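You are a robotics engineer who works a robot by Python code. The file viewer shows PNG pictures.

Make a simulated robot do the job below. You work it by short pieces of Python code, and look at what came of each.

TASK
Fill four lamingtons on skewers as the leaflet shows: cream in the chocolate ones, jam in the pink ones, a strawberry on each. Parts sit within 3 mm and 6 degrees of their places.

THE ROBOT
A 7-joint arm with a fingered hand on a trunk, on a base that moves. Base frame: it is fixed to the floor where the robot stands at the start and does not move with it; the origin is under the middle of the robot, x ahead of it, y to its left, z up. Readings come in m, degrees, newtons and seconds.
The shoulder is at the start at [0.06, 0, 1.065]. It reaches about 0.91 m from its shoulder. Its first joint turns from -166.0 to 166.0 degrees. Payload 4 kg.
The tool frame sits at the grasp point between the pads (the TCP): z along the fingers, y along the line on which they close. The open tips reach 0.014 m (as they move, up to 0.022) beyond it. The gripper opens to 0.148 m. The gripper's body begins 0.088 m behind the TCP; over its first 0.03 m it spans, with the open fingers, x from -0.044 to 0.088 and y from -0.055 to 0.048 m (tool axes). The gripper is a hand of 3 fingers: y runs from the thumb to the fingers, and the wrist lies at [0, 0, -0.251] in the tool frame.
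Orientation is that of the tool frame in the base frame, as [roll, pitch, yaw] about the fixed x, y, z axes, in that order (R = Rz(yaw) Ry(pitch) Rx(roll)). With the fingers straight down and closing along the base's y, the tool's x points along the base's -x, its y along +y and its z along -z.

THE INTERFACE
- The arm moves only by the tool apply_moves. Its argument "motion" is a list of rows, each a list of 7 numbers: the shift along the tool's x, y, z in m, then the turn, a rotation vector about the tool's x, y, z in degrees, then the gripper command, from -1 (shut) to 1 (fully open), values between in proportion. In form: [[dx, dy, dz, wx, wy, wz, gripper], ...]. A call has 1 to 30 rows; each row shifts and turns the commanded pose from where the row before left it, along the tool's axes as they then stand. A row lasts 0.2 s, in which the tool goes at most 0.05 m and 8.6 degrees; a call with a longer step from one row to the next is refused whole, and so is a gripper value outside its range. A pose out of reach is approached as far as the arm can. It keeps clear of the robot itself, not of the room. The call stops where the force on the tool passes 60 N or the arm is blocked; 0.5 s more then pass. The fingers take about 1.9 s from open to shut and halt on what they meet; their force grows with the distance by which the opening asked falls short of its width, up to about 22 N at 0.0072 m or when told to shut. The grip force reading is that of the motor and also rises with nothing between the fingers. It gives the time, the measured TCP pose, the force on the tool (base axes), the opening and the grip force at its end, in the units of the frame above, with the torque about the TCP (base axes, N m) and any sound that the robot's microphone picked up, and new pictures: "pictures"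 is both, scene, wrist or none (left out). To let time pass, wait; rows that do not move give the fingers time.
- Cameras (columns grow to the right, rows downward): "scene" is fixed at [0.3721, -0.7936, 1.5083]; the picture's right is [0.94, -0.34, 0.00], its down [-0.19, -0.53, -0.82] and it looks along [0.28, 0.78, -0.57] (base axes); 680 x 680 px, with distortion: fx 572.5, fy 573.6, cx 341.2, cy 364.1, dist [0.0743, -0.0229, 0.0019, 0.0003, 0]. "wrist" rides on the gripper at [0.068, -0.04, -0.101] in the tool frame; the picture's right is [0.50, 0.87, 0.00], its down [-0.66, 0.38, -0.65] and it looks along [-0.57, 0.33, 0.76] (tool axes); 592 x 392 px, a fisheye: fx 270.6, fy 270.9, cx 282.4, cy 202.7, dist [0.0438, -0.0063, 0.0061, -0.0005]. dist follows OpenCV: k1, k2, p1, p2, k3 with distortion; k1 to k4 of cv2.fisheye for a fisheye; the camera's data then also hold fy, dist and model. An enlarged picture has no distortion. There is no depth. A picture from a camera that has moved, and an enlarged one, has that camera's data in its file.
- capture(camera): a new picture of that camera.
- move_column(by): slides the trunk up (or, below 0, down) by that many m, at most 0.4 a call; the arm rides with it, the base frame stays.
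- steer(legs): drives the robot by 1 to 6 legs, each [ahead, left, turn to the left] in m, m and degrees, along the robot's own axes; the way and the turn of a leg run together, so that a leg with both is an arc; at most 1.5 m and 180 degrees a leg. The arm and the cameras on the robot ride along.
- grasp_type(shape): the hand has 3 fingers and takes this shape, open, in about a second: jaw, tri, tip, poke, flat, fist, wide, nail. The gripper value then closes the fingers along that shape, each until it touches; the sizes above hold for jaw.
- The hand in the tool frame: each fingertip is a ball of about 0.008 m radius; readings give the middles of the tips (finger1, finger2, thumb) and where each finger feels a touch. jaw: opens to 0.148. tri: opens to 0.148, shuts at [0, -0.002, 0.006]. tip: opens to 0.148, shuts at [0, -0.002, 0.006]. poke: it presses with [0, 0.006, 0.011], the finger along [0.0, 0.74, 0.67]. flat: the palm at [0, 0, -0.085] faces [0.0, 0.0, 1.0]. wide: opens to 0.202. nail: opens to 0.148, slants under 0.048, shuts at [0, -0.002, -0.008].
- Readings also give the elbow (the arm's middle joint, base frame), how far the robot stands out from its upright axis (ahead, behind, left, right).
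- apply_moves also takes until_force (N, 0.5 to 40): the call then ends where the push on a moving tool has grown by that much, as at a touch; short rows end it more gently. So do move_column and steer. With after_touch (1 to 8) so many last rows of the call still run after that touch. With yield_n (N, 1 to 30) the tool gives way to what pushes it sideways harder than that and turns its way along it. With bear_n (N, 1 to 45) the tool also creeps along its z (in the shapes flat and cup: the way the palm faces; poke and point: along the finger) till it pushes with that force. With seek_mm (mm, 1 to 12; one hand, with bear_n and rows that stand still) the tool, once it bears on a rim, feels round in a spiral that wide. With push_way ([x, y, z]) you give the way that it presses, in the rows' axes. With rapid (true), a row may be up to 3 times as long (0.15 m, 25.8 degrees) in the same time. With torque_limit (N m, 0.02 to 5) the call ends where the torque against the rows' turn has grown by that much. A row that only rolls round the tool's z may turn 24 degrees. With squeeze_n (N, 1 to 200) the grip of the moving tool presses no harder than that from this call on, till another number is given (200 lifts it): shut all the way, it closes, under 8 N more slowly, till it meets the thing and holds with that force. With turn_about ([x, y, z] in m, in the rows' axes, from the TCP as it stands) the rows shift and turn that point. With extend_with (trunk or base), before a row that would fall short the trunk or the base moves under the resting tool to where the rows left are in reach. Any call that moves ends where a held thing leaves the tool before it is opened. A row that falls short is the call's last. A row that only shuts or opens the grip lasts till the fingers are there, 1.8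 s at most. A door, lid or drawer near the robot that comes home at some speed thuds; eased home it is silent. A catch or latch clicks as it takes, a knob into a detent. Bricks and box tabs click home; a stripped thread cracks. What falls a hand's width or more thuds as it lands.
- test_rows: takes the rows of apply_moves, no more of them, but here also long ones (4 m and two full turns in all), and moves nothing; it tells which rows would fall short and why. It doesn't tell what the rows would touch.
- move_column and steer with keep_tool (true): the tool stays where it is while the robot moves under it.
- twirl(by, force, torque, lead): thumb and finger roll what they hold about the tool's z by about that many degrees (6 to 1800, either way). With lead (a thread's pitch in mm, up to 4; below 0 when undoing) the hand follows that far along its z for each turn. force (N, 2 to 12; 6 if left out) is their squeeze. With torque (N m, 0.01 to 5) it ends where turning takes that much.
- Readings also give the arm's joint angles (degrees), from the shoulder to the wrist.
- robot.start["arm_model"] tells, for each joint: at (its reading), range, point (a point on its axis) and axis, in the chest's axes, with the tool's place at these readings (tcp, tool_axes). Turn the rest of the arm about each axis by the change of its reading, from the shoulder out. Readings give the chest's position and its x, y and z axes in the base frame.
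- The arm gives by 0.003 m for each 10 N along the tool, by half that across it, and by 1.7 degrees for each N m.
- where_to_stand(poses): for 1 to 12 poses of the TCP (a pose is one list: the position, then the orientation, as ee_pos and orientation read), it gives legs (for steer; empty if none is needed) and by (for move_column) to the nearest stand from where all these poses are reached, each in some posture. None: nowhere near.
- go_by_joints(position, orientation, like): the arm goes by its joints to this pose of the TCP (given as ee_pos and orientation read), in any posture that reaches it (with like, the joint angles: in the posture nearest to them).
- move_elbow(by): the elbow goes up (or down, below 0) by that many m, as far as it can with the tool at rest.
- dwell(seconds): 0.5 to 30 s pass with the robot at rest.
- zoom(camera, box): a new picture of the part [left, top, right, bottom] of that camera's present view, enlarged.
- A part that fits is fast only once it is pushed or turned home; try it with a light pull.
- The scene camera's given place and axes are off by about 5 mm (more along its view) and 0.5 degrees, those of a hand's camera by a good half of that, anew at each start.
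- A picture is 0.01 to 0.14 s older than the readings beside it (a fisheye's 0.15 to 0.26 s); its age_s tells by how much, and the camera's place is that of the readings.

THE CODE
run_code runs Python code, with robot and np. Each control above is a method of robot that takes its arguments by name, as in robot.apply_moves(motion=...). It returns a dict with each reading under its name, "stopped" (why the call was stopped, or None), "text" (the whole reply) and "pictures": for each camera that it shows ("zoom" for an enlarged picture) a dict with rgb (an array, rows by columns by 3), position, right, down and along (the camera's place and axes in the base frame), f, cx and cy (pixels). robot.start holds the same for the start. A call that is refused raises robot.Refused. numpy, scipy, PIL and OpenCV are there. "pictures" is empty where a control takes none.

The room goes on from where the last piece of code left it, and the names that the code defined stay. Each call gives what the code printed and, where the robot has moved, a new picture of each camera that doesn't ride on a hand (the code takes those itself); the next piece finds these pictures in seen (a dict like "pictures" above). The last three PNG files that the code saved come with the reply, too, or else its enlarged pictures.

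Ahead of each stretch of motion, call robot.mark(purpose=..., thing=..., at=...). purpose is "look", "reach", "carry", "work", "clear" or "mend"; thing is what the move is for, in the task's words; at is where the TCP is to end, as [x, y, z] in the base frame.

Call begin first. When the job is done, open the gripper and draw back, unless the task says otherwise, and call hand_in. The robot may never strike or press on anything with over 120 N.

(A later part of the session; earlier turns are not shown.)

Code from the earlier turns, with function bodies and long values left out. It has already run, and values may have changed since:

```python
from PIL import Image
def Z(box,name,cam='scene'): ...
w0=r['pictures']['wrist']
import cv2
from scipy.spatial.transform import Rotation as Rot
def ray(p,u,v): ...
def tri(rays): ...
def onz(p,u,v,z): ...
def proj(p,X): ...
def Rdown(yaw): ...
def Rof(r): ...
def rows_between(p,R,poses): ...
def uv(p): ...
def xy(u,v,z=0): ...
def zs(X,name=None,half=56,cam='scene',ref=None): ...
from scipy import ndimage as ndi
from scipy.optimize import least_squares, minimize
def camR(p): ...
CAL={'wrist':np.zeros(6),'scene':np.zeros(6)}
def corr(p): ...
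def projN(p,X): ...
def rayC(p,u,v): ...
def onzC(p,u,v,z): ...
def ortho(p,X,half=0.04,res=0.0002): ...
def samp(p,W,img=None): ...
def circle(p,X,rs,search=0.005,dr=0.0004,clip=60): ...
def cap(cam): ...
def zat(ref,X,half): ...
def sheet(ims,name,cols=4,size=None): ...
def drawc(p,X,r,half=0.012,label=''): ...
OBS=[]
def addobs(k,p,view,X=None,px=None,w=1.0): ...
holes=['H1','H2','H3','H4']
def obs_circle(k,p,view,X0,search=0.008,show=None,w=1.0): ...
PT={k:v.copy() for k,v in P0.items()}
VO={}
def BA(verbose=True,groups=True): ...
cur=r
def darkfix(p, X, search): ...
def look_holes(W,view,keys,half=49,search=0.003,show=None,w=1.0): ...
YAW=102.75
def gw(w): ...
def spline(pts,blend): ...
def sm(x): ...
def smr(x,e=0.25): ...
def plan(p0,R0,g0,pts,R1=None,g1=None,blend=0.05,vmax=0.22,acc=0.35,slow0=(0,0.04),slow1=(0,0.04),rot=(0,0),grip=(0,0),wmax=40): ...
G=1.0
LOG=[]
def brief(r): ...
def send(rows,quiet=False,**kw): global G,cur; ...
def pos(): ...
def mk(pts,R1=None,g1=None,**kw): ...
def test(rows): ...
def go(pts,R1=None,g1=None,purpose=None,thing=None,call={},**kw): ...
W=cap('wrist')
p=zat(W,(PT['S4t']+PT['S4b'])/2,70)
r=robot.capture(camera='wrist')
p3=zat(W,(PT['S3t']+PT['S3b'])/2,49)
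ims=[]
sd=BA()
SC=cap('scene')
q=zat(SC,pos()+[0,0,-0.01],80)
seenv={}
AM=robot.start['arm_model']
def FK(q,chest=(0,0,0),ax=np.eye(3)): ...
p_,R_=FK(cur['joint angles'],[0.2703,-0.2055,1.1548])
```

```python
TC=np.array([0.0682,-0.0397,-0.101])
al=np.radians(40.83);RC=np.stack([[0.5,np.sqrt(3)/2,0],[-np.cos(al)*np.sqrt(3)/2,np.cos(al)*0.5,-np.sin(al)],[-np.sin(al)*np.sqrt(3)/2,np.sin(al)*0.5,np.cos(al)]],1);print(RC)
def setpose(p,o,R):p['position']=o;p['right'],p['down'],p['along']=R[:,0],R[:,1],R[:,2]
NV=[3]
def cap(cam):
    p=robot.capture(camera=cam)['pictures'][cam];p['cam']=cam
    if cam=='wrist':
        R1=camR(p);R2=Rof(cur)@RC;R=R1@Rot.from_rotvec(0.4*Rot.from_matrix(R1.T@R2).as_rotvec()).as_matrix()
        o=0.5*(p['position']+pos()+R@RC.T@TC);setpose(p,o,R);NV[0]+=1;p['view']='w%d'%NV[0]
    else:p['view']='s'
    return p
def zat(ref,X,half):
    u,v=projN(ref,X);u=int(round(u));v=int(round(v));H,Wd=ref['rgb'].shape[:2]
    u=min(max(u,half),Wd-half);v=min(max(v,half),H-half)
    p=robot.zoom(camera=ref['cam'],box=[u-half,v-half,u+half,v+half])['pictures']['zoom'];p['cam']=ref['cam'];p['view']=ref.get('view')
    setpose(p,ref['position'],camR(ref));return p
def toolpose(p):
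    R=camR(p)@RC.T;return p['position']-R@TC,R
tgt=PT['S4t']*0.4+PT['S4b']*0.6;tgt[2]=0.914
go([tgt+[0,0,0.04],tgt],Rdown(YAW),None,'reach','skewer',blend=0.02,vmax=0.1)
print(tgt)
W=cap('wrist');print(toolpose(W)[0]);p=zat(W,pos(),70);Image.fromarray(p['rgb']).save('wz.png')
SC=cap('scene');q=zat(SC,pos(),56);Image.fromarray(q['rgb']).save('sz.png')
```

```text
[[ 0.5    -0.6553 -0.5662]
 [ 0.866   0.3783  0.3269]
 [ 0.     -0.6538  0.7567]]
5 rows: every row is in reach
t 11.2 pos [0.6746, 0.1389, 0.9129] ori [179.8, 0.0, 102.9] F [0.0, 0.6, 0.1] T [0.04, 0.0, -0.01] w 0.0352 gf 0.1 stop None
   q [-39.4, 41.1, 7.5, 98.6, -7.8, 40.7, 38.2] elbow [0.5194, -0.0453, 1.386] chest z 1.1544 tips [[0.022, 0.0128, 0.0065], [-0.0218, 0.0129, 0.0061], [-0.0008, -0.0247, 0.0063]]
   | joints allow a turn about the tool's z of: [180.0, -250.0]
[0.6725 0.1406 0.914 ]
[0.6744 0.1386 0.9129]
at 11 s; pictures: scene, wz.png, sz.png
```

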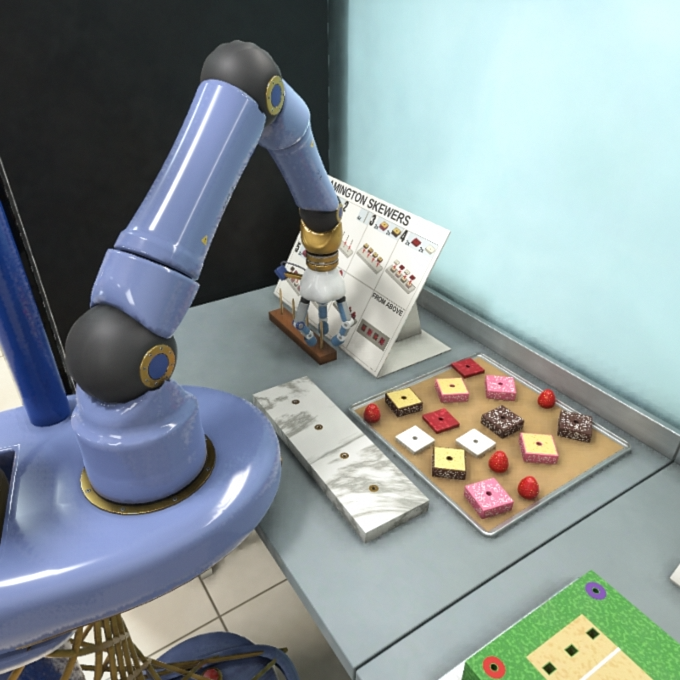

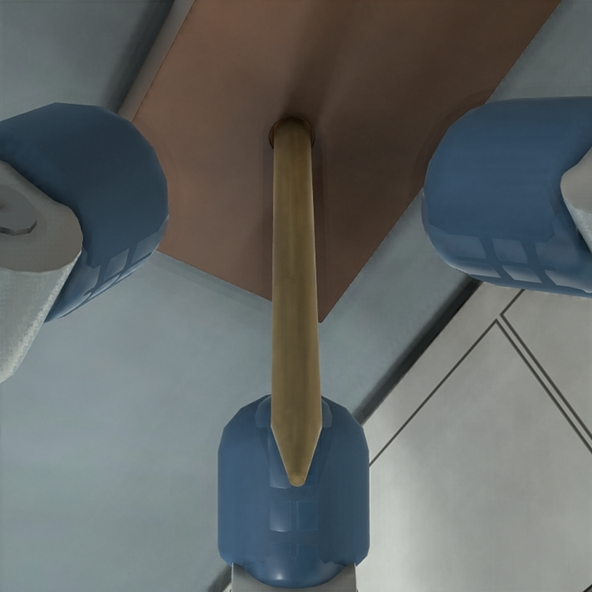

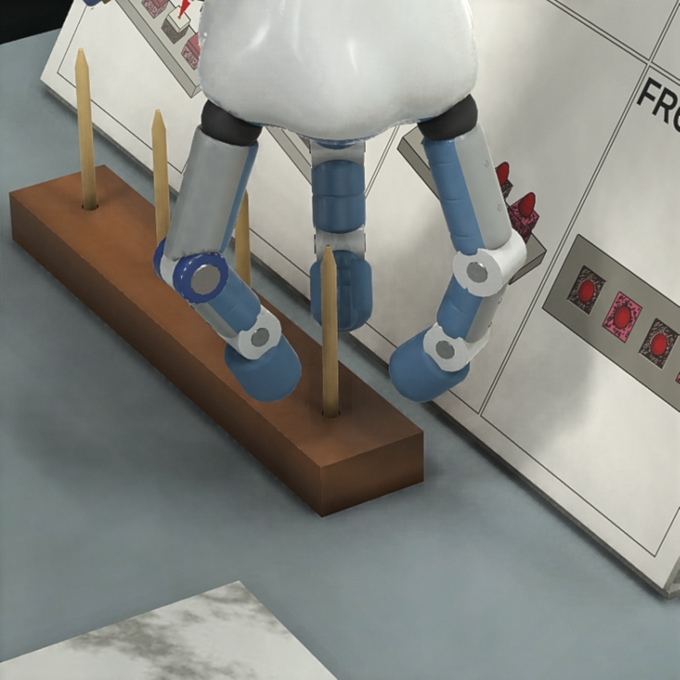

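```python
TOBS=[]  # tool points seen by the scene camera
def addtool(W,q,px,tp,sig=(0.0003,0.002)):
    P,R=toolpose(W);dc=camR(q).T@ray(q,*px)[1]
    TOBS.append(dict(view=W['view'],X=P+R@np.array(tp),oc=np.array(W['position']),o=np.array(q['position']),R=camR(q),d=dc,sig=sig))
FIX=[] # (key, axis, value, sigma)
def BA(verbose=True):
    keys=sorted({o['k'] for o in OBS});views=sorted({o['view'] for o in OBS if o['cam']=='wrist'}|{t['view'] for t in TOBS})
    ki={k:i for i,k in enumerate(keys)};vi={v:i for i,v in enumerate(views)}
    O=np.array([o['o'] for o in OBS]);RR=np.array([o['R'] for o in OBS]);D=np.array([o['d'] for o in OBS]);Wt=np.array([o['w'] for o in OBS])
    isw=np.array([o['cam']=='wrist' for o in OBS]);K=np.array([ki[o['k']] for o in OBS]);Vi=np.array([vi.get(o['view'],0) for o in OBS])
    x0=np.concatenate([CAL['wrist'],CAL['scene'],np.array([PT[k] for k in keys]).ravel(),np.array([VO.get(v,np.zeros(6)) for v in views]).ravel()])
    GG=[[k for k in g if k in ki] for g in (holes,['cBA','cBB','pBA','pBB'],['cTA','cTB','pTA','pTB'],['crA','crB','jA','jB'],['S1t','S2t','S3t','S4t'],['S1b','S2b','S3b','S4b'],['K1','K2','K3','K4'],['sAt','sBt','sCt','sDt'])]
    sv=np.array([0.0007 if v in('w0','w1','w2','w3') else 0.0005 for v in views])[:,None]
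    def res(x,raw=False):
        cw,cs=x[:6],x[6:12];P=x[12:12+3*len(keys)].reshape(-1,3);vo=x[12+3*len(keys):].reshape(-1,6)
        Qs=Rot.from_rotvec(cs[3:]).as_matrix();Qw=Rot.from_rotvec(cw[3:]).as_matrix()
        dt=np.where(isw[:,None],cw[:3],cs[:3]);dcam=np.where(isw[:,None],D@Qw.T,D@Qs.T)
        v=vo[Vi]*isw[:,None]
        o=O+np.einsum('nij,nj->ni',RR,dt)+v[:,:3];d=np.einsum('nij,nj->ni',RR,dcam);d=d+np.cross(v[:,3:],d)
        e=np.cross(P[K]-o,d)
        if raw:return np.linalg.norm(e,axis=1)
        out=[(e*Wt[:,None]/0.00015).ravel(),cw[:3]/0.002,cw[3:]/0.004,cs[:3]/0.005,cs[3:]/0.007,(vo[:,:3]/sv).ravel(),(vo[:,3:]/0.001).ravel()]
        for g in GG:
            if len(g)>1: z=P[[ki[k] for k in g],2];out.append((z-z.mean())/0.0001)
        for t in TOBS:
            w=vo[vi[t['view']]];X=t['X']+w[:3]+np.cross(w[3:],t['X']-t['oc']);oo=t['o']+t['R']@cs[:3];dd=t['R']@Qs@t['d']
            h=np.cross(dd,[0,0,1]);h/=np.linalg.norm(h);out.append([(X-oo)@h/t['sig'][0],(X-oo)@np.cross(dd,h)/t['sig'][1]])
        for k,a,val,sg in FIX:out.append([(P[ki[k],a]-val)/sg])
        out.append((P-x0[12:12+3*len(keys)].reshape(-1,3)).ravel()/0.05)
        return np.concatenate(out)
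    s=least_squares(res,x0,x_scale=1e-3,loss='soft_l1',f_scale=2.5,max_nfev=30)
    x=s.x;CAL['wrist']=x[:6];CAL['scene']=x[6:12]
    for k in keys:PT[k]=x[12+3*ki[k]:15+3*ki[k]]
    for v in views:VO[v]=x[12+3*len(keys)+6*vi[v]:][:6]
    e=res(x,True);sd=np.sqrt(np.diag(np.linalg.inv(s.jac.T@s.jac)))
    if verbose:
        print('wrist(tool axes)',RC@x[:3]*1e3,np.degrees(x[3:6]),'sd',sd[:3]*1e3,'scene',x[6:9]*1e3,np.degrees(x[9:12]))
        print('rms',round(np.sqrt((e**2).mean())*1e3,3),[(OBS[i]['k'],OBS[i]['view'],float(round(e[i]*1e3,2))) for i in np.argsort(-e)[:4]])
    return {k:sd[12+3*ki[k]:15+3*ki[k]] for k in keys}
def refined(W):
    P,R=toolpose(W);w=VO.get(W['view'],np.zeros(6));Q=Rot.from_rotvec(w[3:]).as_matrix()
    return W['position']+w[:3]+Q@(P-W['position']),Q@R
addobs('S4t',p,W['view'],px=(296.5,481));addobs('S4b',p,W['view'],px=(291.5,138))
addtool(W,q,(343.5,347),[0,0,0.0063])
sd=BA()
for k in ['H1','H4','S4t','S4b']:print(k,PT[k],uv(PT[k]),sd[k]*1e3)
print(refined(W)[0],VO[W['view']]*1e3,VO['w3']*1e3)
print(projN(q,refined(W)[0]-[0,0,0.0063]),projN(q,PT['S4t']),projN(q,PT['S4b']))
```

```text
wrist(tool axes) [-0.9954  0.4621  0.2019] [-0.0103 -0.05    0.0588] sd [0.984  1.1776 1.2512] scene [-1.4129  0.5702  5.2867] [ 0.2826  0.2161 -0.1878]
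rms 0.229 [('S4t', 'w0', 1.3), ('S2b', 'w0', 0.76), ('S4b', 'w0', 0.65), ('S1b', 'w0', 0.62)]
H1 [ 0.5717 -0.0133  0.8836] [ 0.5547 -0.1392] [0.497  0.9609 1.6157]
H4 [ 0.6222 -0.248   0.8836] [ 0.5521 -0.3792] [0.5857 0.6889 1.6193]
S4t [0.6715 0.1419 0.9449] [ 0.6862 -0.0098] [0.5739 1.0453 1.5994]
S4b [0.6713 0.1419 0.8808] [ 0.6861 -0.0097] [0.5827 1.0361 1.6571]
[0.6747 0.1383 0.9133] [ 0.2509 -0.2867  0.4312 -0.0219 -0.312  -0.003 ] [-0.3952  0.356  -0.6526 -0.2355  0.0431  0.4036]
[343.4365 349.8493] [329.0689 246.0863] [331.5303 413.4611]
at 11 s; pictures: none, as the robot has not moved
```

```python
CMD=[np.array([0.6747,0.1387,0.9129]),Rot.from_euler('xyz',[179.6,-0.1,102.75],degrees=True).as_matrix()]
def integ(rows):
    for r in rows:
        CMD[0]=CMD[0]+CMD[1]@np.array(r[:3]);CMD[1]=CMD[1]@Rot.from_rotvec(r[3:6],degrees=True).as_matrix()
def err():
    e=pos()-CMD[0];w=Rot.from_matrix(Rof(cur)@CMD[1].T).as_rotvec(degrees=True);return e*1e3,w
def send(rows,quiet=False,**kw):
    global cur,G
    for i in range(0,len(rows),30):
        r=robot.apply_moves(motion=rows[i:i+30],**kw);cur=r;LOG.append(r);G=rows[i:i+30][-1][6];integ(rows[i:i+30])
        if r['stopped']:break
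    if r['stopped'] or 'bear_n' in kw: CMD[0]=pos();CMD[1]=Rof(cur)
    if not quiet:brief(r);print('   err',*err())
    return r
def relrows(dp,n,g=None,dw=(0,0,0)):
    g=G if g is None else g;f=np.diff(np.concatenate([[0],sm(np.arange(1,n+1)/n)]))
    R=CMD[1];return [[*map(float,R.T@np.array(dp)*x),*map(float,R.T@np.array(dw)*x),float(G+(g-G)*(i+1)/n)] for i,x in enumerate(f)]
def still(n,g=None):return [[0,0,0,0,0,0,float(G if g is None else g)] for _ in range(n)]
robot.mark(purpose='reach',thing='skewer',at=[0.6714,0.1419,0.913])
send(relrows([-0.0033,0.0036,0],3,gw(0.014)))
W=cap('wrist');print(toolpose(W)[0]);p=zat(W,pos(),70);Image.fromarray(p['rgb']).save('wz.png')
SC=cap('scene');q=zat(SC,pos(),56);Image.fromarray(q['rgb']).save('sz.png')
```

```text
t 12.2 pos [0.6721, 0.1431, 0.9144] ori [179.7, 0.0, 102.9] F [0.7, -0.7, 0.3] T [0.0, -0.01, -0.04] w 0.0165 gf 0.1 stop None
   q [-40.1, 41.0, 7.5, 98.5, -7.8, 40.8, 38.8] elbow [0.5173, -0.0437, 1.3844] chest z 1.1544 tips [[0.0152, 0.0088, 0.0063], [-0.0142, 0.0087, 0.0054], [0.0004, -0.016, 0.0061]]
   | joints allow a turn about the tool's z of: [180.0, -250.0]
   err [0.7 0.8 1.5] [-0.1197  0.0753  0.1501]
[0.672  0.143  0.9139]
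at 12 s; pictures: scene, wz.png, sz.png
```

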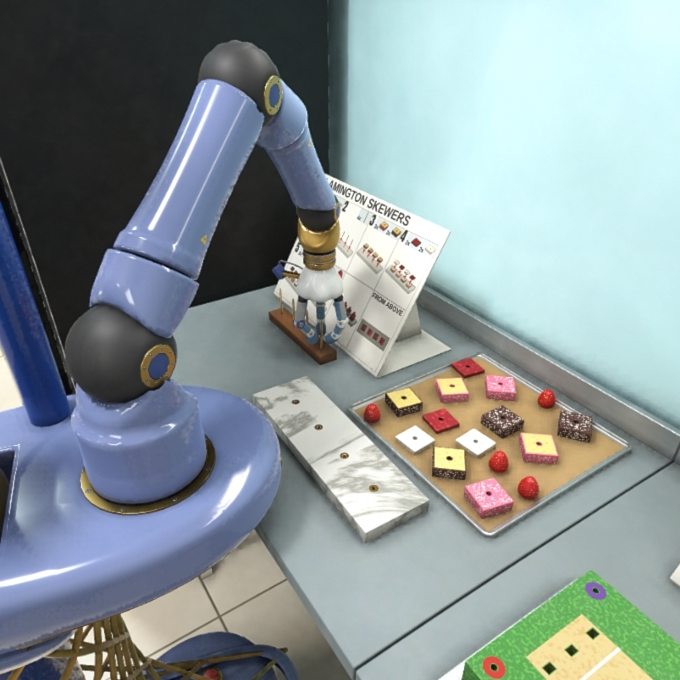

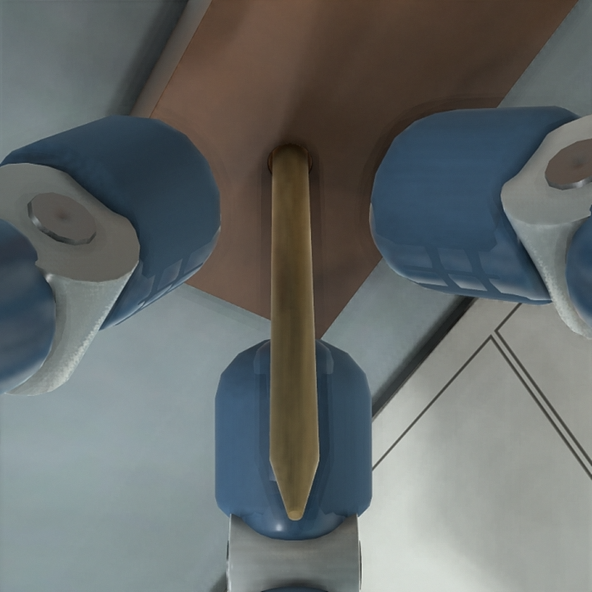

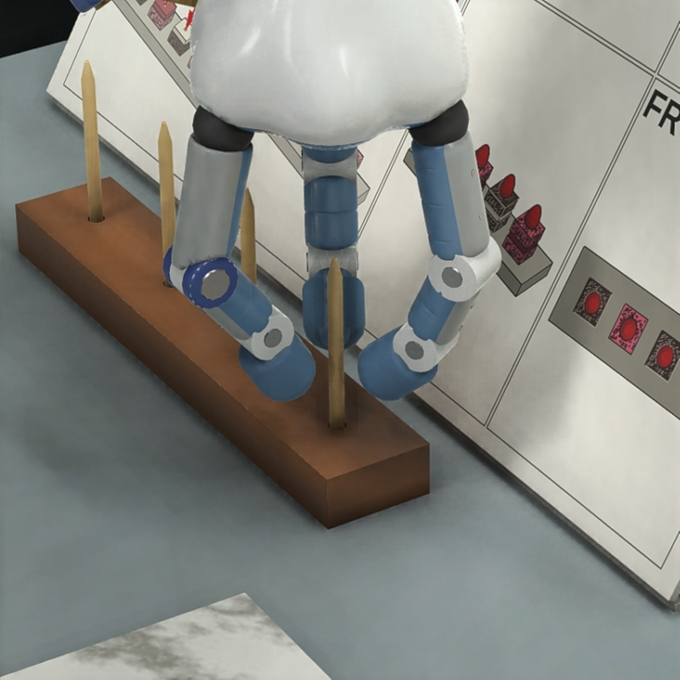

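```python
addobs('S4t',p,W['view'],px=(295,515));addobs('S4b',p,W['view'],px=(289.5,163))
addtool(W,q,(336,358),[0.0004,0.0005,0.006])
send(still(1,-1),squeeze_n=12)
W=cap('wrist');p=zat(W,pos(),70);Image.fromarray(p['rgb']).save('wz.png')
SC=cap('scene');q=zat(SC,pos(),56);Image.fromarray(q['rgb']).save('sz.png')
```

```text
t 13.5 pos [0.6721, 0.143, 0.9144] ori [179.7, 0.0, 102.9] F [0.0, 0.4, -0.1] T [0.02, 0.01, -0.03] w 0.01 gf 11.8 stop None
   q [-40.0, 41.0, 7.5, 98.5, -7.8, 40.8, 38.7] elbow [0.5192, -0.0419, 1.3848] chest z 1.1544 tips [[0.0063, 0.004, 0.0033], [-0.0054, 0.0033, 0.0031], [0.0, -0.0099, 0.0043]]
   | mean force: [0.16, 0.13, 0.09]
   | touch: [[0.0029, -0.0002, 0.0029], [-0.001, -0.0011, 0.0029], [0.0009, -0.0035, 0.0038]]
   | joints allow a turn about the tool's z of: [180.0, -250.0]
   err [0.7 0.7 1.5] [-0.1197  0.0753  0.1501]
at 14 s; pictures: scene, wz.png, sz.png
```

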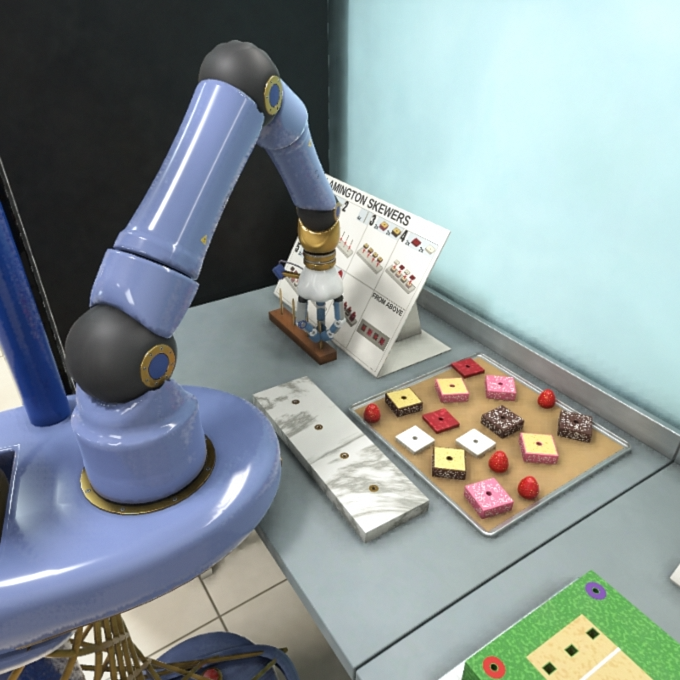

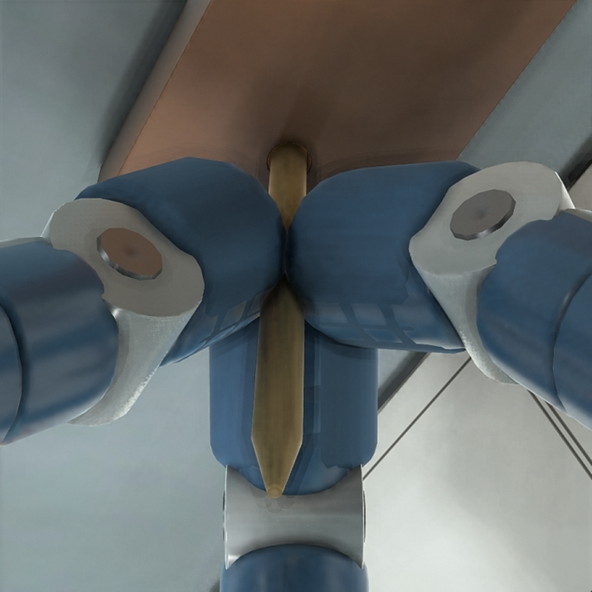

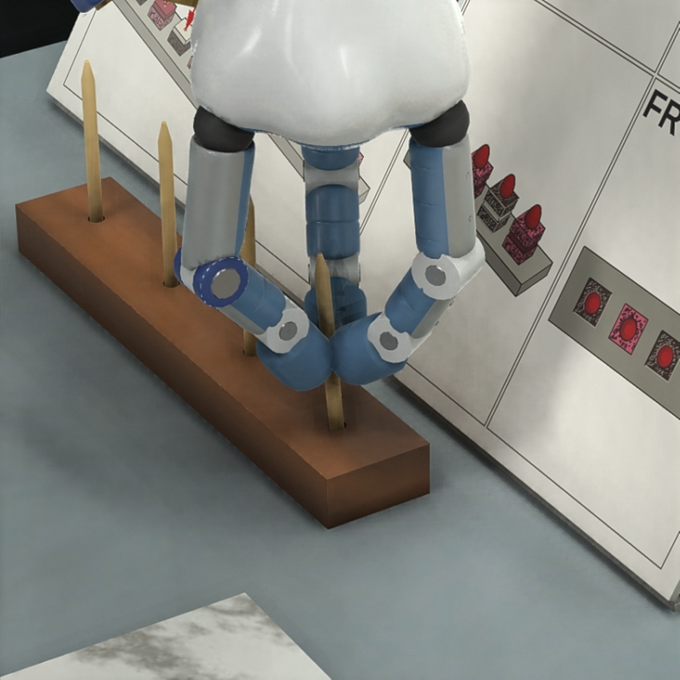

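```python
robot.mark(purpose='carry',thing='skewer',at=[0.6716,0.1423,0.953])
send(relrows([0,0,0.04],6))
W=cap('wrist');p=zat(W,pos(),70);Image.fromarray(p['rgb']).save('wz.png')
SC=cap('scene');q=zat(SC,pos()-[0,0,0.015],56);Image.fromarray(q['rgb']).save('sz.png')
```

```text
t 15.0 pos [0.6699, 0.1415, 0.9545] ori [179.7, 0.0, 102.9] F [-0.7, 0.4, -0.3] T [0.0, 0.03, 0.03] w 0.0094 gf 12.5 stop None
   q [-39.6, 36.5, 8.2, 98.1, -7.0, 45.6, 38.2] elbow [0.5046, -0.0555, 1.4029] chest z 1.1544 tips [[0.0075, 0.0038, 0.0033], [-0.0054, 0.0033, 0.0031], [0.0, -0.0099, 0.0043]]
   | touch: [[0.003, 0.0, 0.0031], [0.0004, -0.0013, 0.0031], [0.0014, -0.0043, 0.0033]]
   | joints allow a turn about the tool's z of: [180.0, -250.0]
   err [-1.5 -0.8  1.6] [-0.1197  0.0753  0.1501]
at 15 s; pictures: scene, wz.png, sz.png
```

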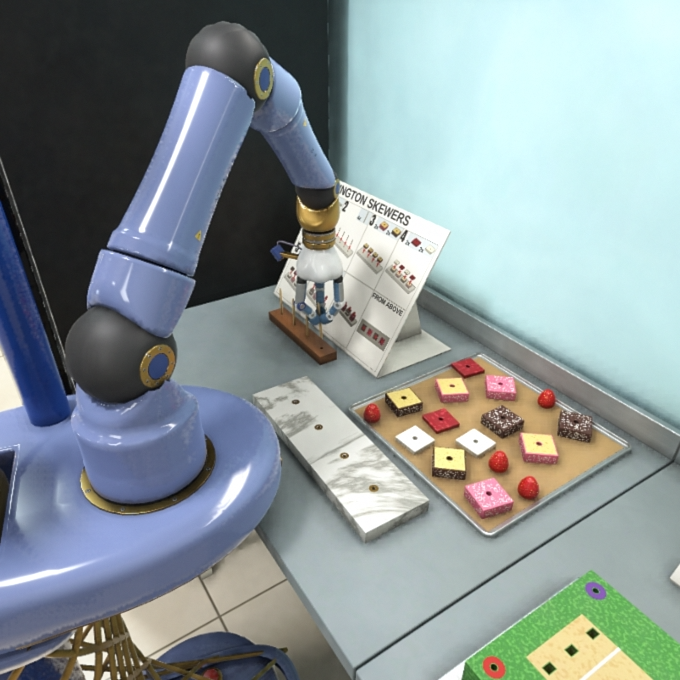

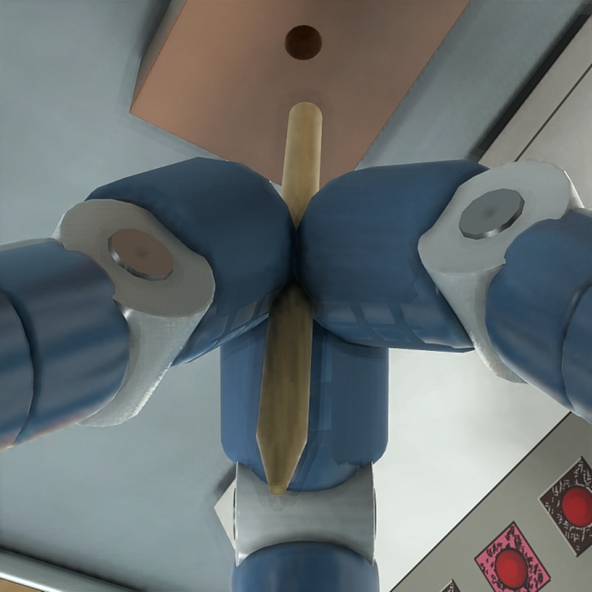

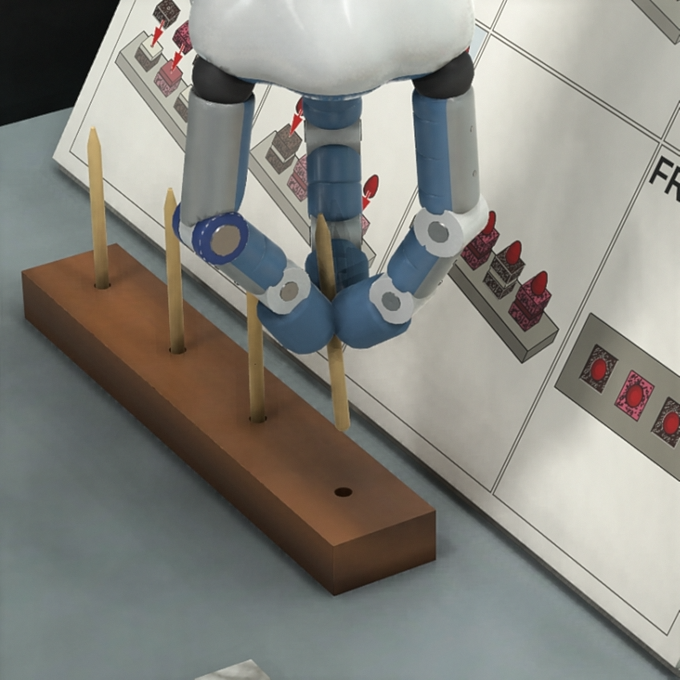

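```python
addobs('S4b',p,W['view'],px=(303.5,42.5));addobs('S4b',q,'s',px=(343.3,492.3))
sd=BA()
def fixview(p):
    """copy of a wrist picture with the refined pose"""
    if p['cam']!='wrist' or p.get('view') not in VO:return p
    w=VO[p['view']];c=dict(p);setpose(c,p['position']+w[:3],Rot.from_rotvec(w[3:]).as_matrix()@camR(p));return c
def stick_edges(p,A,B,ts,r=0.0025,span=0.0022):
    """centre line of a skewer between A and B: returns list of (t, centre point, half width, strength)"""
    o,_=corr(p);img=p['rgb'].astype(np.float32);out=[]
    ax=(B-A)/np.linalg.norm(B-A)
    for t in ts:
        X=A+(B-A)*t;h=np.cross(ax,X-o);h/=np.linalg.norm(h)
        s=np.arange(-r-span-0.0005,r+span+0.0005,0.00003);L=np.linspace(-0.0008,0.0008,7)
        v=samp(p,X+s[:,None,None]*h+L[None,:,None]*ax,img).mean(1)
        g=np.linalg.norm(ndi.gaussian_filter1d(v,4,axis=0,order=1),axis=1)
        best=(0,0,0)
        for wv in range(int(2*(r-0.0002)/0.00003),int(2*(r+0.00025)/0.00003)):
            sc=np.sqrt(g[:-wv])+np.sqrt(g[wv:]);i=sc.argmax()
            if sc[i]>best[0]:best=(sc[i],i,wv)
        _,i,wv=best;c=(s[i]+s[i+wv])/2;out.append((t,c,h,(s[i+wv]-s[i])/2,min(g[i],g[i+wv])))
    return out
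def stick_plane(p,A,B,ts,**kw):
    E=stick_edges(p,A,B,ts,**kw);t=np.array([e[0] for e in E]);c=np.array([e[1] for e in E])
    s=least_squares(lambda x:(x[0]+x[1]*t-c)*1e4,[np.median(c),0],loss='cauchy',x_scale=1e-4);x=s.x;h=E[0][2]
    o,_=corr(p);a=A+h*x[0];b=B+h*(x[0]+x[1]);n=np.cross(a-o,b-o);n/=np.linalg.norm(n)
    return o,n,(np.abs(s.fun)<1.5).mean(),np.median([e[3] for e in E])*2000
def stick_fit(p,q,A,B,tw,tq,**kw):
    for it in range(2):
        o1,n1,f1,d1=stick_plane(p,A,B,tw,**kw);o2,n2,f2,d2=stick_plane(q,A,B,tq,**kw);ax=np.cross(n1,n2);ax/=np.linalg.norm(ax)
        if ax@(B-A)<0:ax=-ax
        A,B=[np.linalg.solve(np.array([n1,n2,ax]),[n1@o1,n2@o2,ax@X]) for X in (A,B)];kw['span']=0.0006
    print('   stick inliers',round(f1,2),round(f2,2),'dia',round(d1,2),round(d2,2))
    return A,B
def draw_stick(p,A,B,name=None,extra=()):
    im=p['rgb'].copy();o,_=corr(p);ax=(B-A)/np.linalg.norm(B-A);h=np.cross(ax,A-o);h/=np.linalg.norm(h);k=np.cross(ax,h)
    for sgn in (-1,1):
        for t in np.linspace(0,0.88,40):
            u=projN(p,A+(B-A)*t+sgn*0.0025*h);cv2.circle(im,(int(round(u[0])),int(round(u[1]))),0,(0,255,0),-1)
    for a in np.linspace(0,2*np.pi,24):
        u=projN(p,A+0.0025*(h*np.cos(a)+k*np.sin(a)));cv2.circle(im,(int(round(u[0])),int(round(u[1]))),0,(255,0,0),-1)
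    for X in (B,*extra):u=projN(p,X);cv2.circle(im,(int(round(u[0])),int(round(u[1]))),2,(255,0,255),1)
    if name:Image.fromarray(im).save(name+'.png')
    return im
pf=fixview(p)
B,e1=tri([rayC(pf,277,490),rayC(q,320.5,215)]);A,e2=tri([rayC(pf,305.5,116),rayC(q,342.5,428)]);print(A,B,e1,e2,np.linalg.norm(B-A))
tw=list(np.linspace(0.04,0.25,8))+list(np.linspace(0.68,0.86,8));tq=list(np.linspace(0.04,0.32,10))+list(np.linspace(0.66,0.86,8))
A,B=stick_fit(pf,q,A,B,tw,tq);Pt,Rt=refined(W)
At,Bt=Rt.T@(A-Pt),Rt.T@(B-Pt);print(A,B,'tool',At,Bt,'tilt',np.degrees(np.arccos((B-A)[2]/np.linalg.norm(B-A))))
draw_stick(pf,A,B,'wz');draw_stick(q,A,B,'sz');
```

```text
wrist(tool axes) [-1.3023 -0.0005 -0.0925] [-0.0262 -0.0399  0.0697] sd [0.953  1.0658 1.0882] scene [-1.1843  0.5685  5.1613] [ 0.308   0.2255 -0.1894]
rms 0.225 [('S4t', 'w0', 1.31), ('S2b', 'w0', 0.77), ('S4b', 'w0', 0.65), ('S1b', 'w0', 0.63)]
[0.6716 0.1413 0.9068] [0.6659 0.1422 0.9864] 0.00021841266902103006 7.750523004764255e-05 0.07977121850679227
   stick inliers 0.94 0.72 dia 5.04 4.82
[0.6717 0.1412 0.9069] [0.6656 0.143  0.9864] tool [-0.0016  0.001   0.0472] [ 0.0015 -0.0041 -0.0324] tilt 4.529642873224899
at 15 s; pictures: wz.png, sz.png
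```

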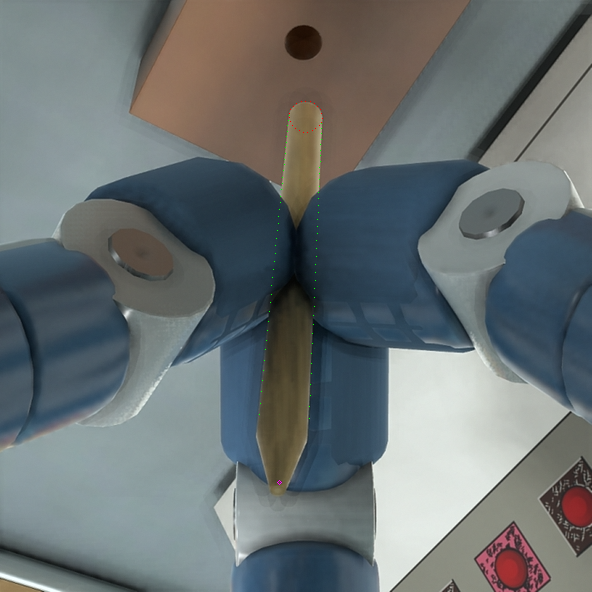

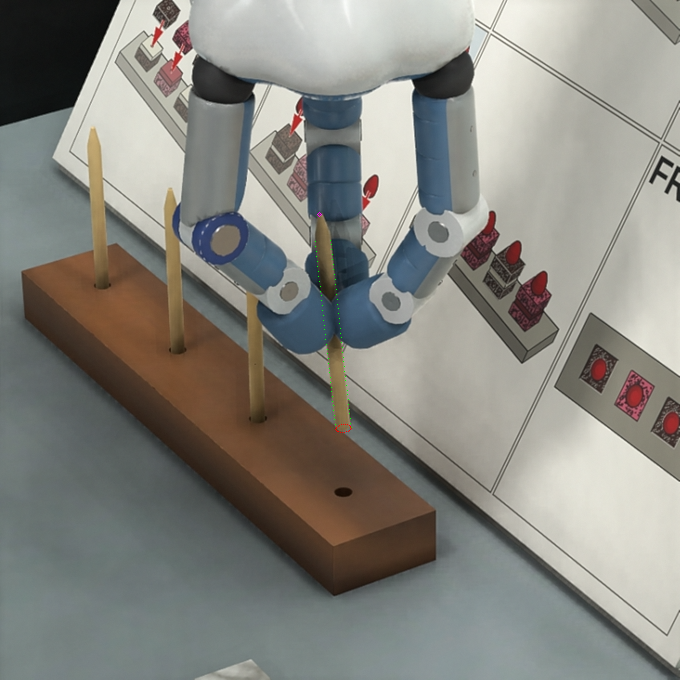

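```python
def mk(pts,R1=None,g1=None,**kw):
    return rows_between(CMD[0],CMD[1],plan(CMD[0],CMD[1],G,pts,R1,g1,**kw))
def upright(R,axis_tool):
    a=R@axis_tool;a=a/np.linalg.norm(a);c=np.cross(a,[0,0,1]);s=np.linalg.norm(c)
    return Rot.from_rotvec(c/max(s,1e-9)*np.arctan2(s,a[2])).as_matrix()@R
Rg=upright(Rdown(YAW),Bt-At);tgt=PT['H4']+[0,0,0.010]-Rg@At
go([CMD[0]+[0,0,0.025],tgt+[0,0,0.04],tgt],Rg,None,'carry','skewer',blend=0.06,slow1=(0.012,0.04),rot=(0.01,0.03))
print(tgt)
W=cap('wrist');p=zat(W,pos(),70)
SC=cap('scene');q=zat(SC,pos()-[0,0,0.015],56)
Pt,Rt=toolpose(W);draw_stick(p,Pt+Rt@At,Pt+Rt@Bt,'wz',[PT['H4']]);draw_stick(q,Pt+Rt@At,Pt+Rt@Bt,'sz',[PT['H4']]);
```

```text
14 rows: every row is in reach
t 18.3 pos [0.6223, -0.2485, 0.9425] ori [-176.4, -2.3, 102.8] F [0.5, -0.8, 0.5] T [0.01, 0.01, 0.01] w 0.0094 gf 12.3 stop None
   q [8.2, 17.6, -0.8, 135.8, 1.9, 30.9, -23.3] elbow [0.4665, -0.2272, 1.4649] chest z 1.1544 tips [[0.007, 0.0029, 0.0031], [-0.0051, 0.0021, 0.0038], [0.0, -0.0099, 0.0043]]
   | touch: [[0.0026, -0.001, 0.0031], [-0.0005, -0.0012, 0.0034], [0.0011, -0.0049, 0.0039]]
   | joints allow a turn about the tool's z of: [260.0, -210.0]
   err [-2.1397 -0.2966  0.9558] [ 0.0649 -0.0652  0.1192]
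[ 0.6244 -0.2482  0.9415]
at 18 s; pictures: scene, wz.png, sz.png
```

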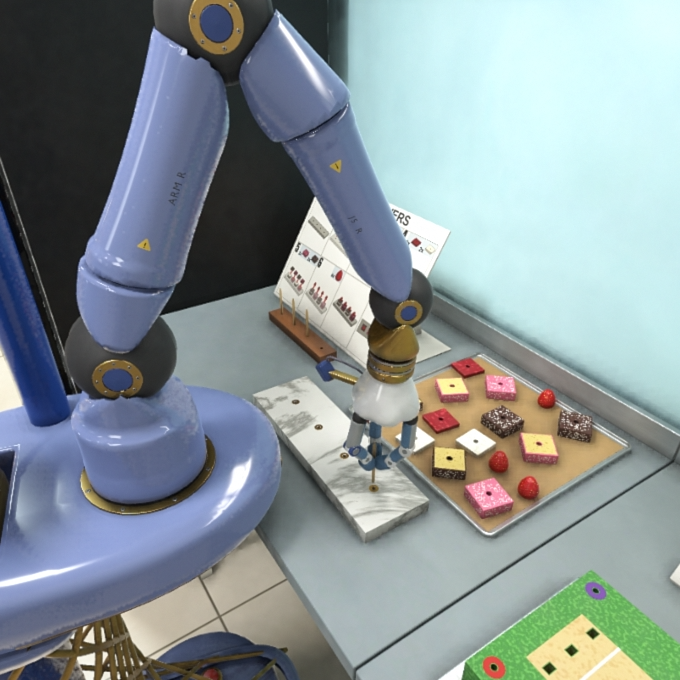

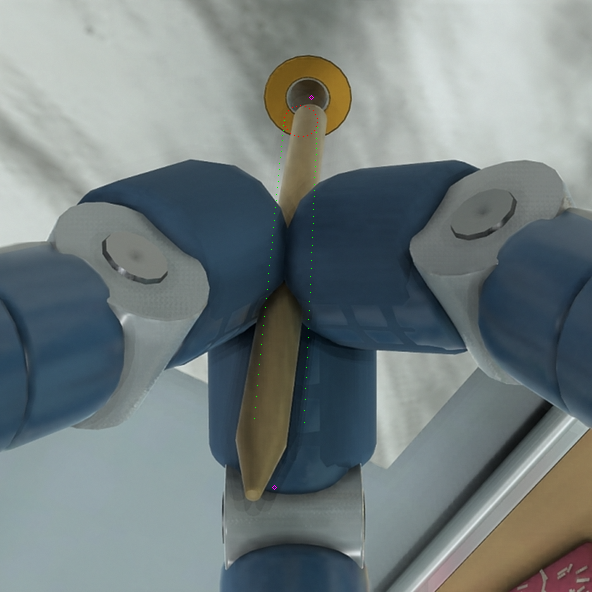

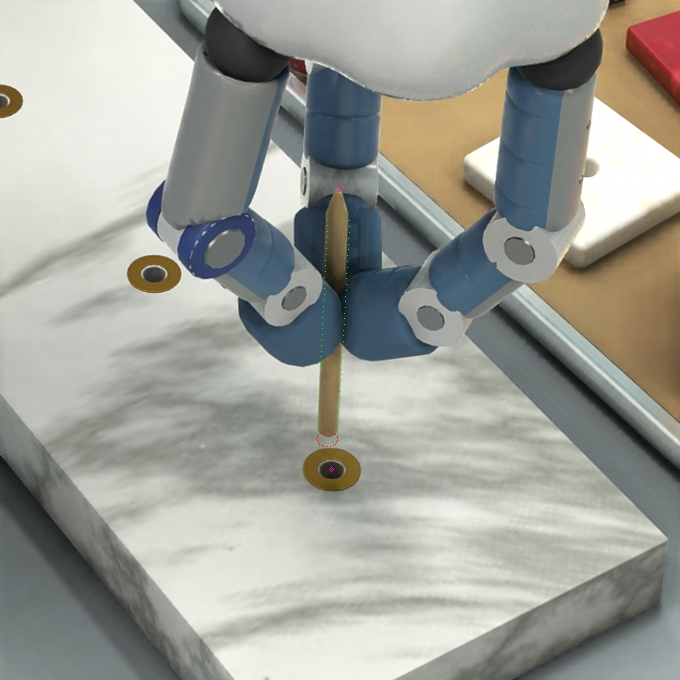

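```python
ims=[];obs_circle('H4',p,W['view'],PT['H4'],0.002,ims)
for k in ('H3',):obs_circle(k,zat(W,PT[k],49),W['view'],PT[k],0.002,ims)
sd=BA();pf=fixview(p)
B,e1=tri([rayC(pf,253,496),rayC(q,336,191)]);A,e2=tri([rayC(pf,310,119),rayC(q,328,430)]);print(A,B,e1,e2,np.linalg.norm(B-A))
tw=list(np.linspace(0.06,0.25,8))+list(np.linspace(0.68,0.86,8));tq=list(np.linspace(0.04,0.26,10))+list(np.linspace(0.66,0.86,8))
A,B=stick_fit(pf,q,A,B,tw,tq);Pt,Rt=refined(W)
At,Bt=Rt.T@(A-Pt),Rt.T@(B-Pt);print(A,B,'tool',At,Bt,'tilt',np.degrees(np.arccos((B-A)[2]/np.linalg.norm(B-A))))
print('hole',PT['H4'],circle(pf,PT['H4'],[0.007],0.001)[0],circle(q,PT['H4'],[0.007],0.001)[0],'inner',circle(q,PT['H4'],[0.003],0.001),'TCP',Pt)
draw_stick(pf,A,B,'wz',[PT['H4']]);draw_stick(q,A,B,'sz',[PT['H4']]);sheet(ims,'c1')
```

```text
wrist(tool axes) [-1.0273  0.1461 -0.0921] [-0.0243 -0.0578  0.0915] sd [0.6925 0.9773 1.0269] scene [-1.5881  0.5455  4.966 ] [ 0.308   0.2442 -0.1756]
rms 0.224 [('S4t', 'w0', 1.32), ('S2b', 'w0', 0.76), ('S4b', 'w0', 0.65), ('S1b', 'w0', 0.63)]
[ 0.6216 -0.2467  0.8961] [ 0.6196 -0.2498  0.9758] 0.0003750703981343144 6.370598500026752e-05 0.07979783378405368
   stick inliers 0.81 0.89 dia 5.03 4.89
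[ 0.6216 -0.2464  0.8961] [ 0.6197 -0.2497  0.9758] tool [0.0003 0.0021 0.0463] [ 0.0007 -0.0057 -0.0331] tilt 2.7421412909033864
hole [ 0.6223 -0.2483  0.8843] [ 0.6222 -0.2484  0.8843] [ 0.6223 -0.2484  0.8843] inner (array([ 0.6222, -0.2486,  0.8843]), np.float64(0.002790316991008192), np.float64(10.662060737609863)) TCP [ 0.623  -0.2483  0.9424]
at 18 s; pictures: wz.png, sz.png, c1.png
```

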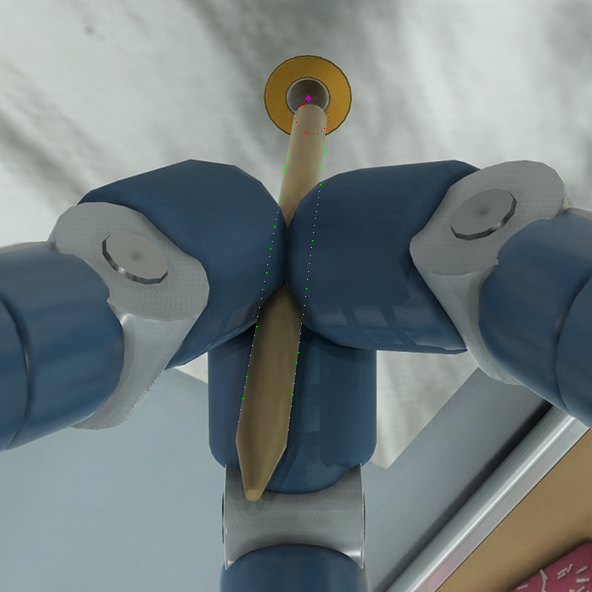

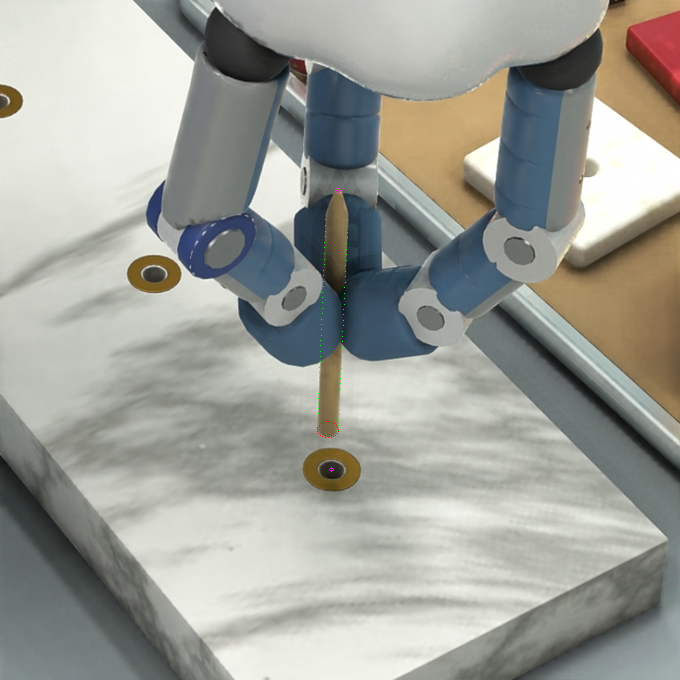

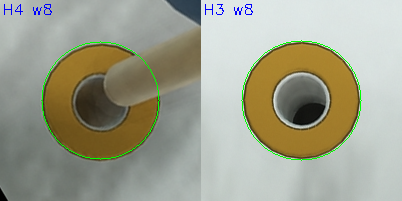

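```python
def delta_rows(dp,Q,n,g=None):
    g=G if g is None else g;w=Rot.from_matrix(Q).as_rotvec()
    return rows_between(CMD[0],CMD[1],[(CMD[0]+np.array(dp)*f,Rot.from_rotvec(w*f).as_matrix()@CMD[1],G+(g-G)*f) for f in sm(np.arange(1,n+1)/n)])
def stick_look(hk,At,Bt,show=True):
    global W,p,q,pf
    W=cap('wrist');p=zat(W,pos(),70);SC=cap('scene');q=zat(SC,pos()-[0,0,0.015],56)
    obs_circle(hk,p,W['view'],PT[hk],0.002)
    i=holes.index(hk)
    if i>0:obs_circle(holes[i-1],zat(W,PT[holes[i-1]],49),W['view'],PT[holes[i-1]],0.002)
    BA(False);pf=fixview(p);Pt,Rt=refined(W)
    A,B=stick_fit(pf,q,Pt+Rt@At,Pt+Rt@Bt,tw,tq,span=0.003)
    ax=(B-A)/np.linalg.norm(B-A)
    print('   end-hole',(A-PT[hk])*1e3,'lean',np.degrees(ax[:2]),'TCP',Pt)
    draw_stick(pf,A,B,'wz',[PT[hk]]);draw_stick(q,A,B,'sz',[PT[hk]])
    return A,B,Pt,Rt
def stick_corr(hk,A,B,Pt,Rt,h,gain=1.0):
    Q=upright(np.eye(3),B-A);Q=Rot.from_rotvec(Rot.from_matrix(Q).as_rotvec()*gain).as_matrix()
    return PT[hk]+[0,0,h]-Q@(A-Pt)-Pt,Q
dp,Q=stick_corr('H4',A,B,Pt,Rt,0.003);print(dp)
robot.mark(purpose='carry',thing='skewer',at=list(map(float,Pt+dp)))
send(delta_rows(dp,Q,4))
A,B,Pt,Rt=stick_look('H4',At,Bt);At,Bt=Rt.T@(A-Pt),Rt.T@(B-Pt);print(At,Bt)
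```

```text
[ 0.0018  0.     -0.0088]
t 19.4 pos [0.6244, -0.2478, 0.9331] ori [-174.6, -0.4, 102.6] F [0.1, -1.0, 0.1] T [0.01, -0.01, 0.02] w 0.0084 gf 12.5 stop None
   q [4.7, 20.0, -2.4, 134.7, -1.2, 30.6, -18.5] elbow [0.4791, -0.2202, 1.4622] chest z 1.1544 tips [[0.007, 0.0029, 0.0031], [-0.0051, 0.0021, 0.0038], [0.0, -0.0099, 0.0043]]
   | touch: [[0.0043, -0.0014, 0.0039], [-0.0005, -0.0007, 0.0033], [0.0009, -0.0047, 0.0042]]
   | joints allow a turn about the tool's z of: [250.0, -210.0]
   err [-1.8581  0.3551  0.3798] [ 0.1665 -0.1394 -0.0371]
   stick inliers 0.94 0.83 dia 5.0 4.86
   end-hole [-0.9734 -0.3391  2.43  ] lean [0.956  1.0838] TCP [ 0.625  -0.2479  0.9329]
[-0.0002  0.0008  0.0464] [ 0.0015 -0.0053 -0.0331]
at 19 s; pictures: scene, wz.png, sz.png
```

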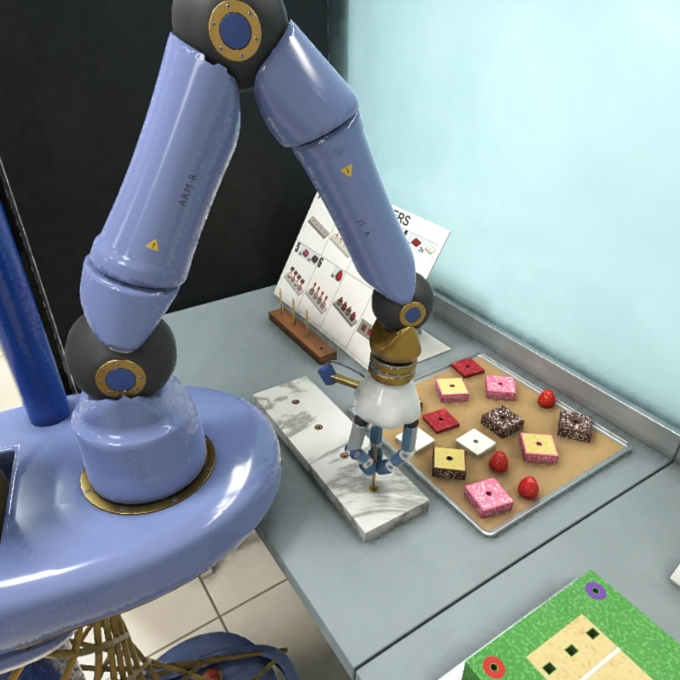

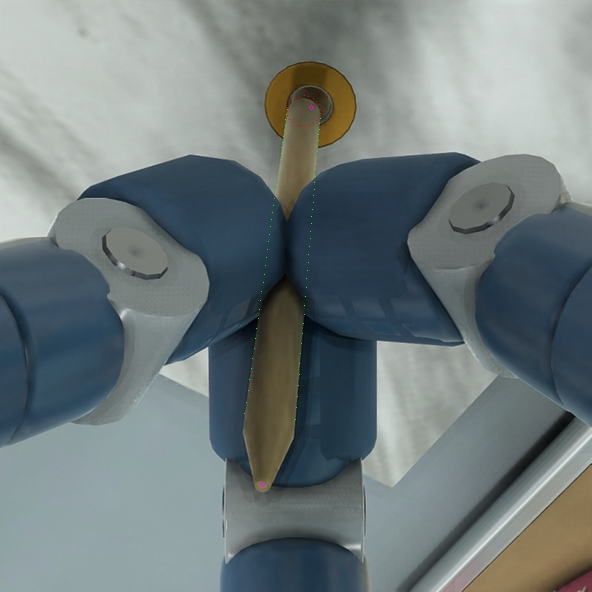

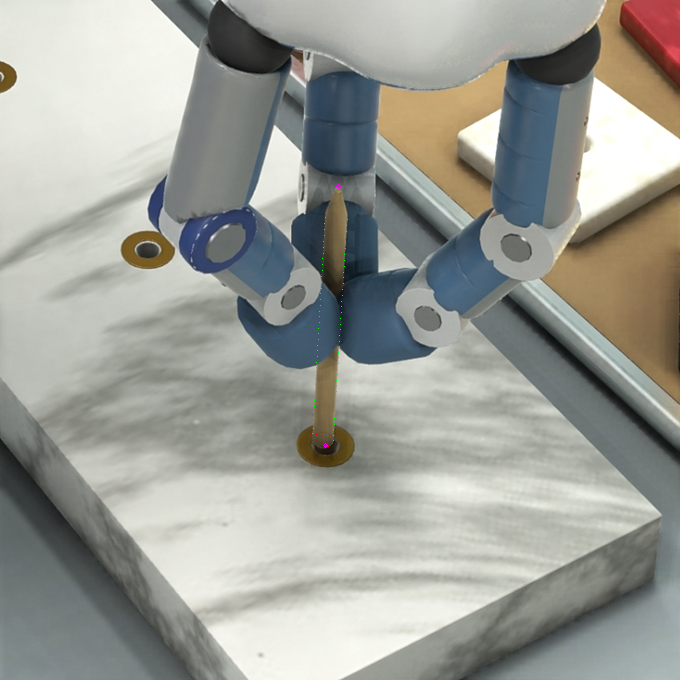

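```python
def wrows(dps,g=None):
    g=G if g is None else g
    return [[*map(float,CMD[1].T@np.array(d)),0,0,0,float(g)] for d in dps]
robot.mark(purpose='work',thing='skewer',at=list(map(float,Pt+[0.001,0.0003,-0.019])))
z0=pos()[2];e0=err()
rows=wrows([[0.0006,0.0002,-0.0006],[0.0004,0.0001,-0.001],[0,0,-0.0015],[0,0,-0.002]]+[[0,0,-0.003]]*6)
r=send(rows,until_force=4);print('dz',pos()[2]-z0)
W=cap('wrist');p=zat(W,pos(),70);Image.fromarray(p['rgb']).save('wz.png')
SC=cap('scene');q=zat(SC,pos()-[0,0,0.015],56);Image.fromarray(q['rgb']).save('sz.png')
```

```text
t 22.0 pos [0.6255, -0.2481, 0.9136] ori [-174.7, -0.4, 102.6] F [-0.2, -0.2, -0.2] T [0.01, 0.01, -0.01] w 0.0084 gf 12.2 stop stopped in row 10: the force on the tool changed by as much as was asked; the commanded pose now lies on the row's line, as far along as the tool got
   q [4.8, 23.3, -2.2, 134.6, -1.2, 27.5, -18.5] elbow [0.4963, -0.223, 1.4541] chest z 1.1544 tips [[0.007, 0.0029, 0.0031], [-0.0051, 0.0021, 0.0038], [0.0, -0.0098, 0.0053]]
   | touch: [[0.004, -0.0016, 0.0035], [-0.0008, -0.0023, 0.0029], [0.0012, -0.0044, 0.0042]]
   | joints allow a turn about the tool's z of: [250.0, -210.0]
   | stopped in row 10: the force on the tool changed by as much as was asked; the commanded pose now lies on the row's line, as far along as the tool got
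   err [0. 0. 0.] [0. 0. 0.]
dz -0.019500000000000073
at 22 s; pictures: scene, wz.png, sz.png
```

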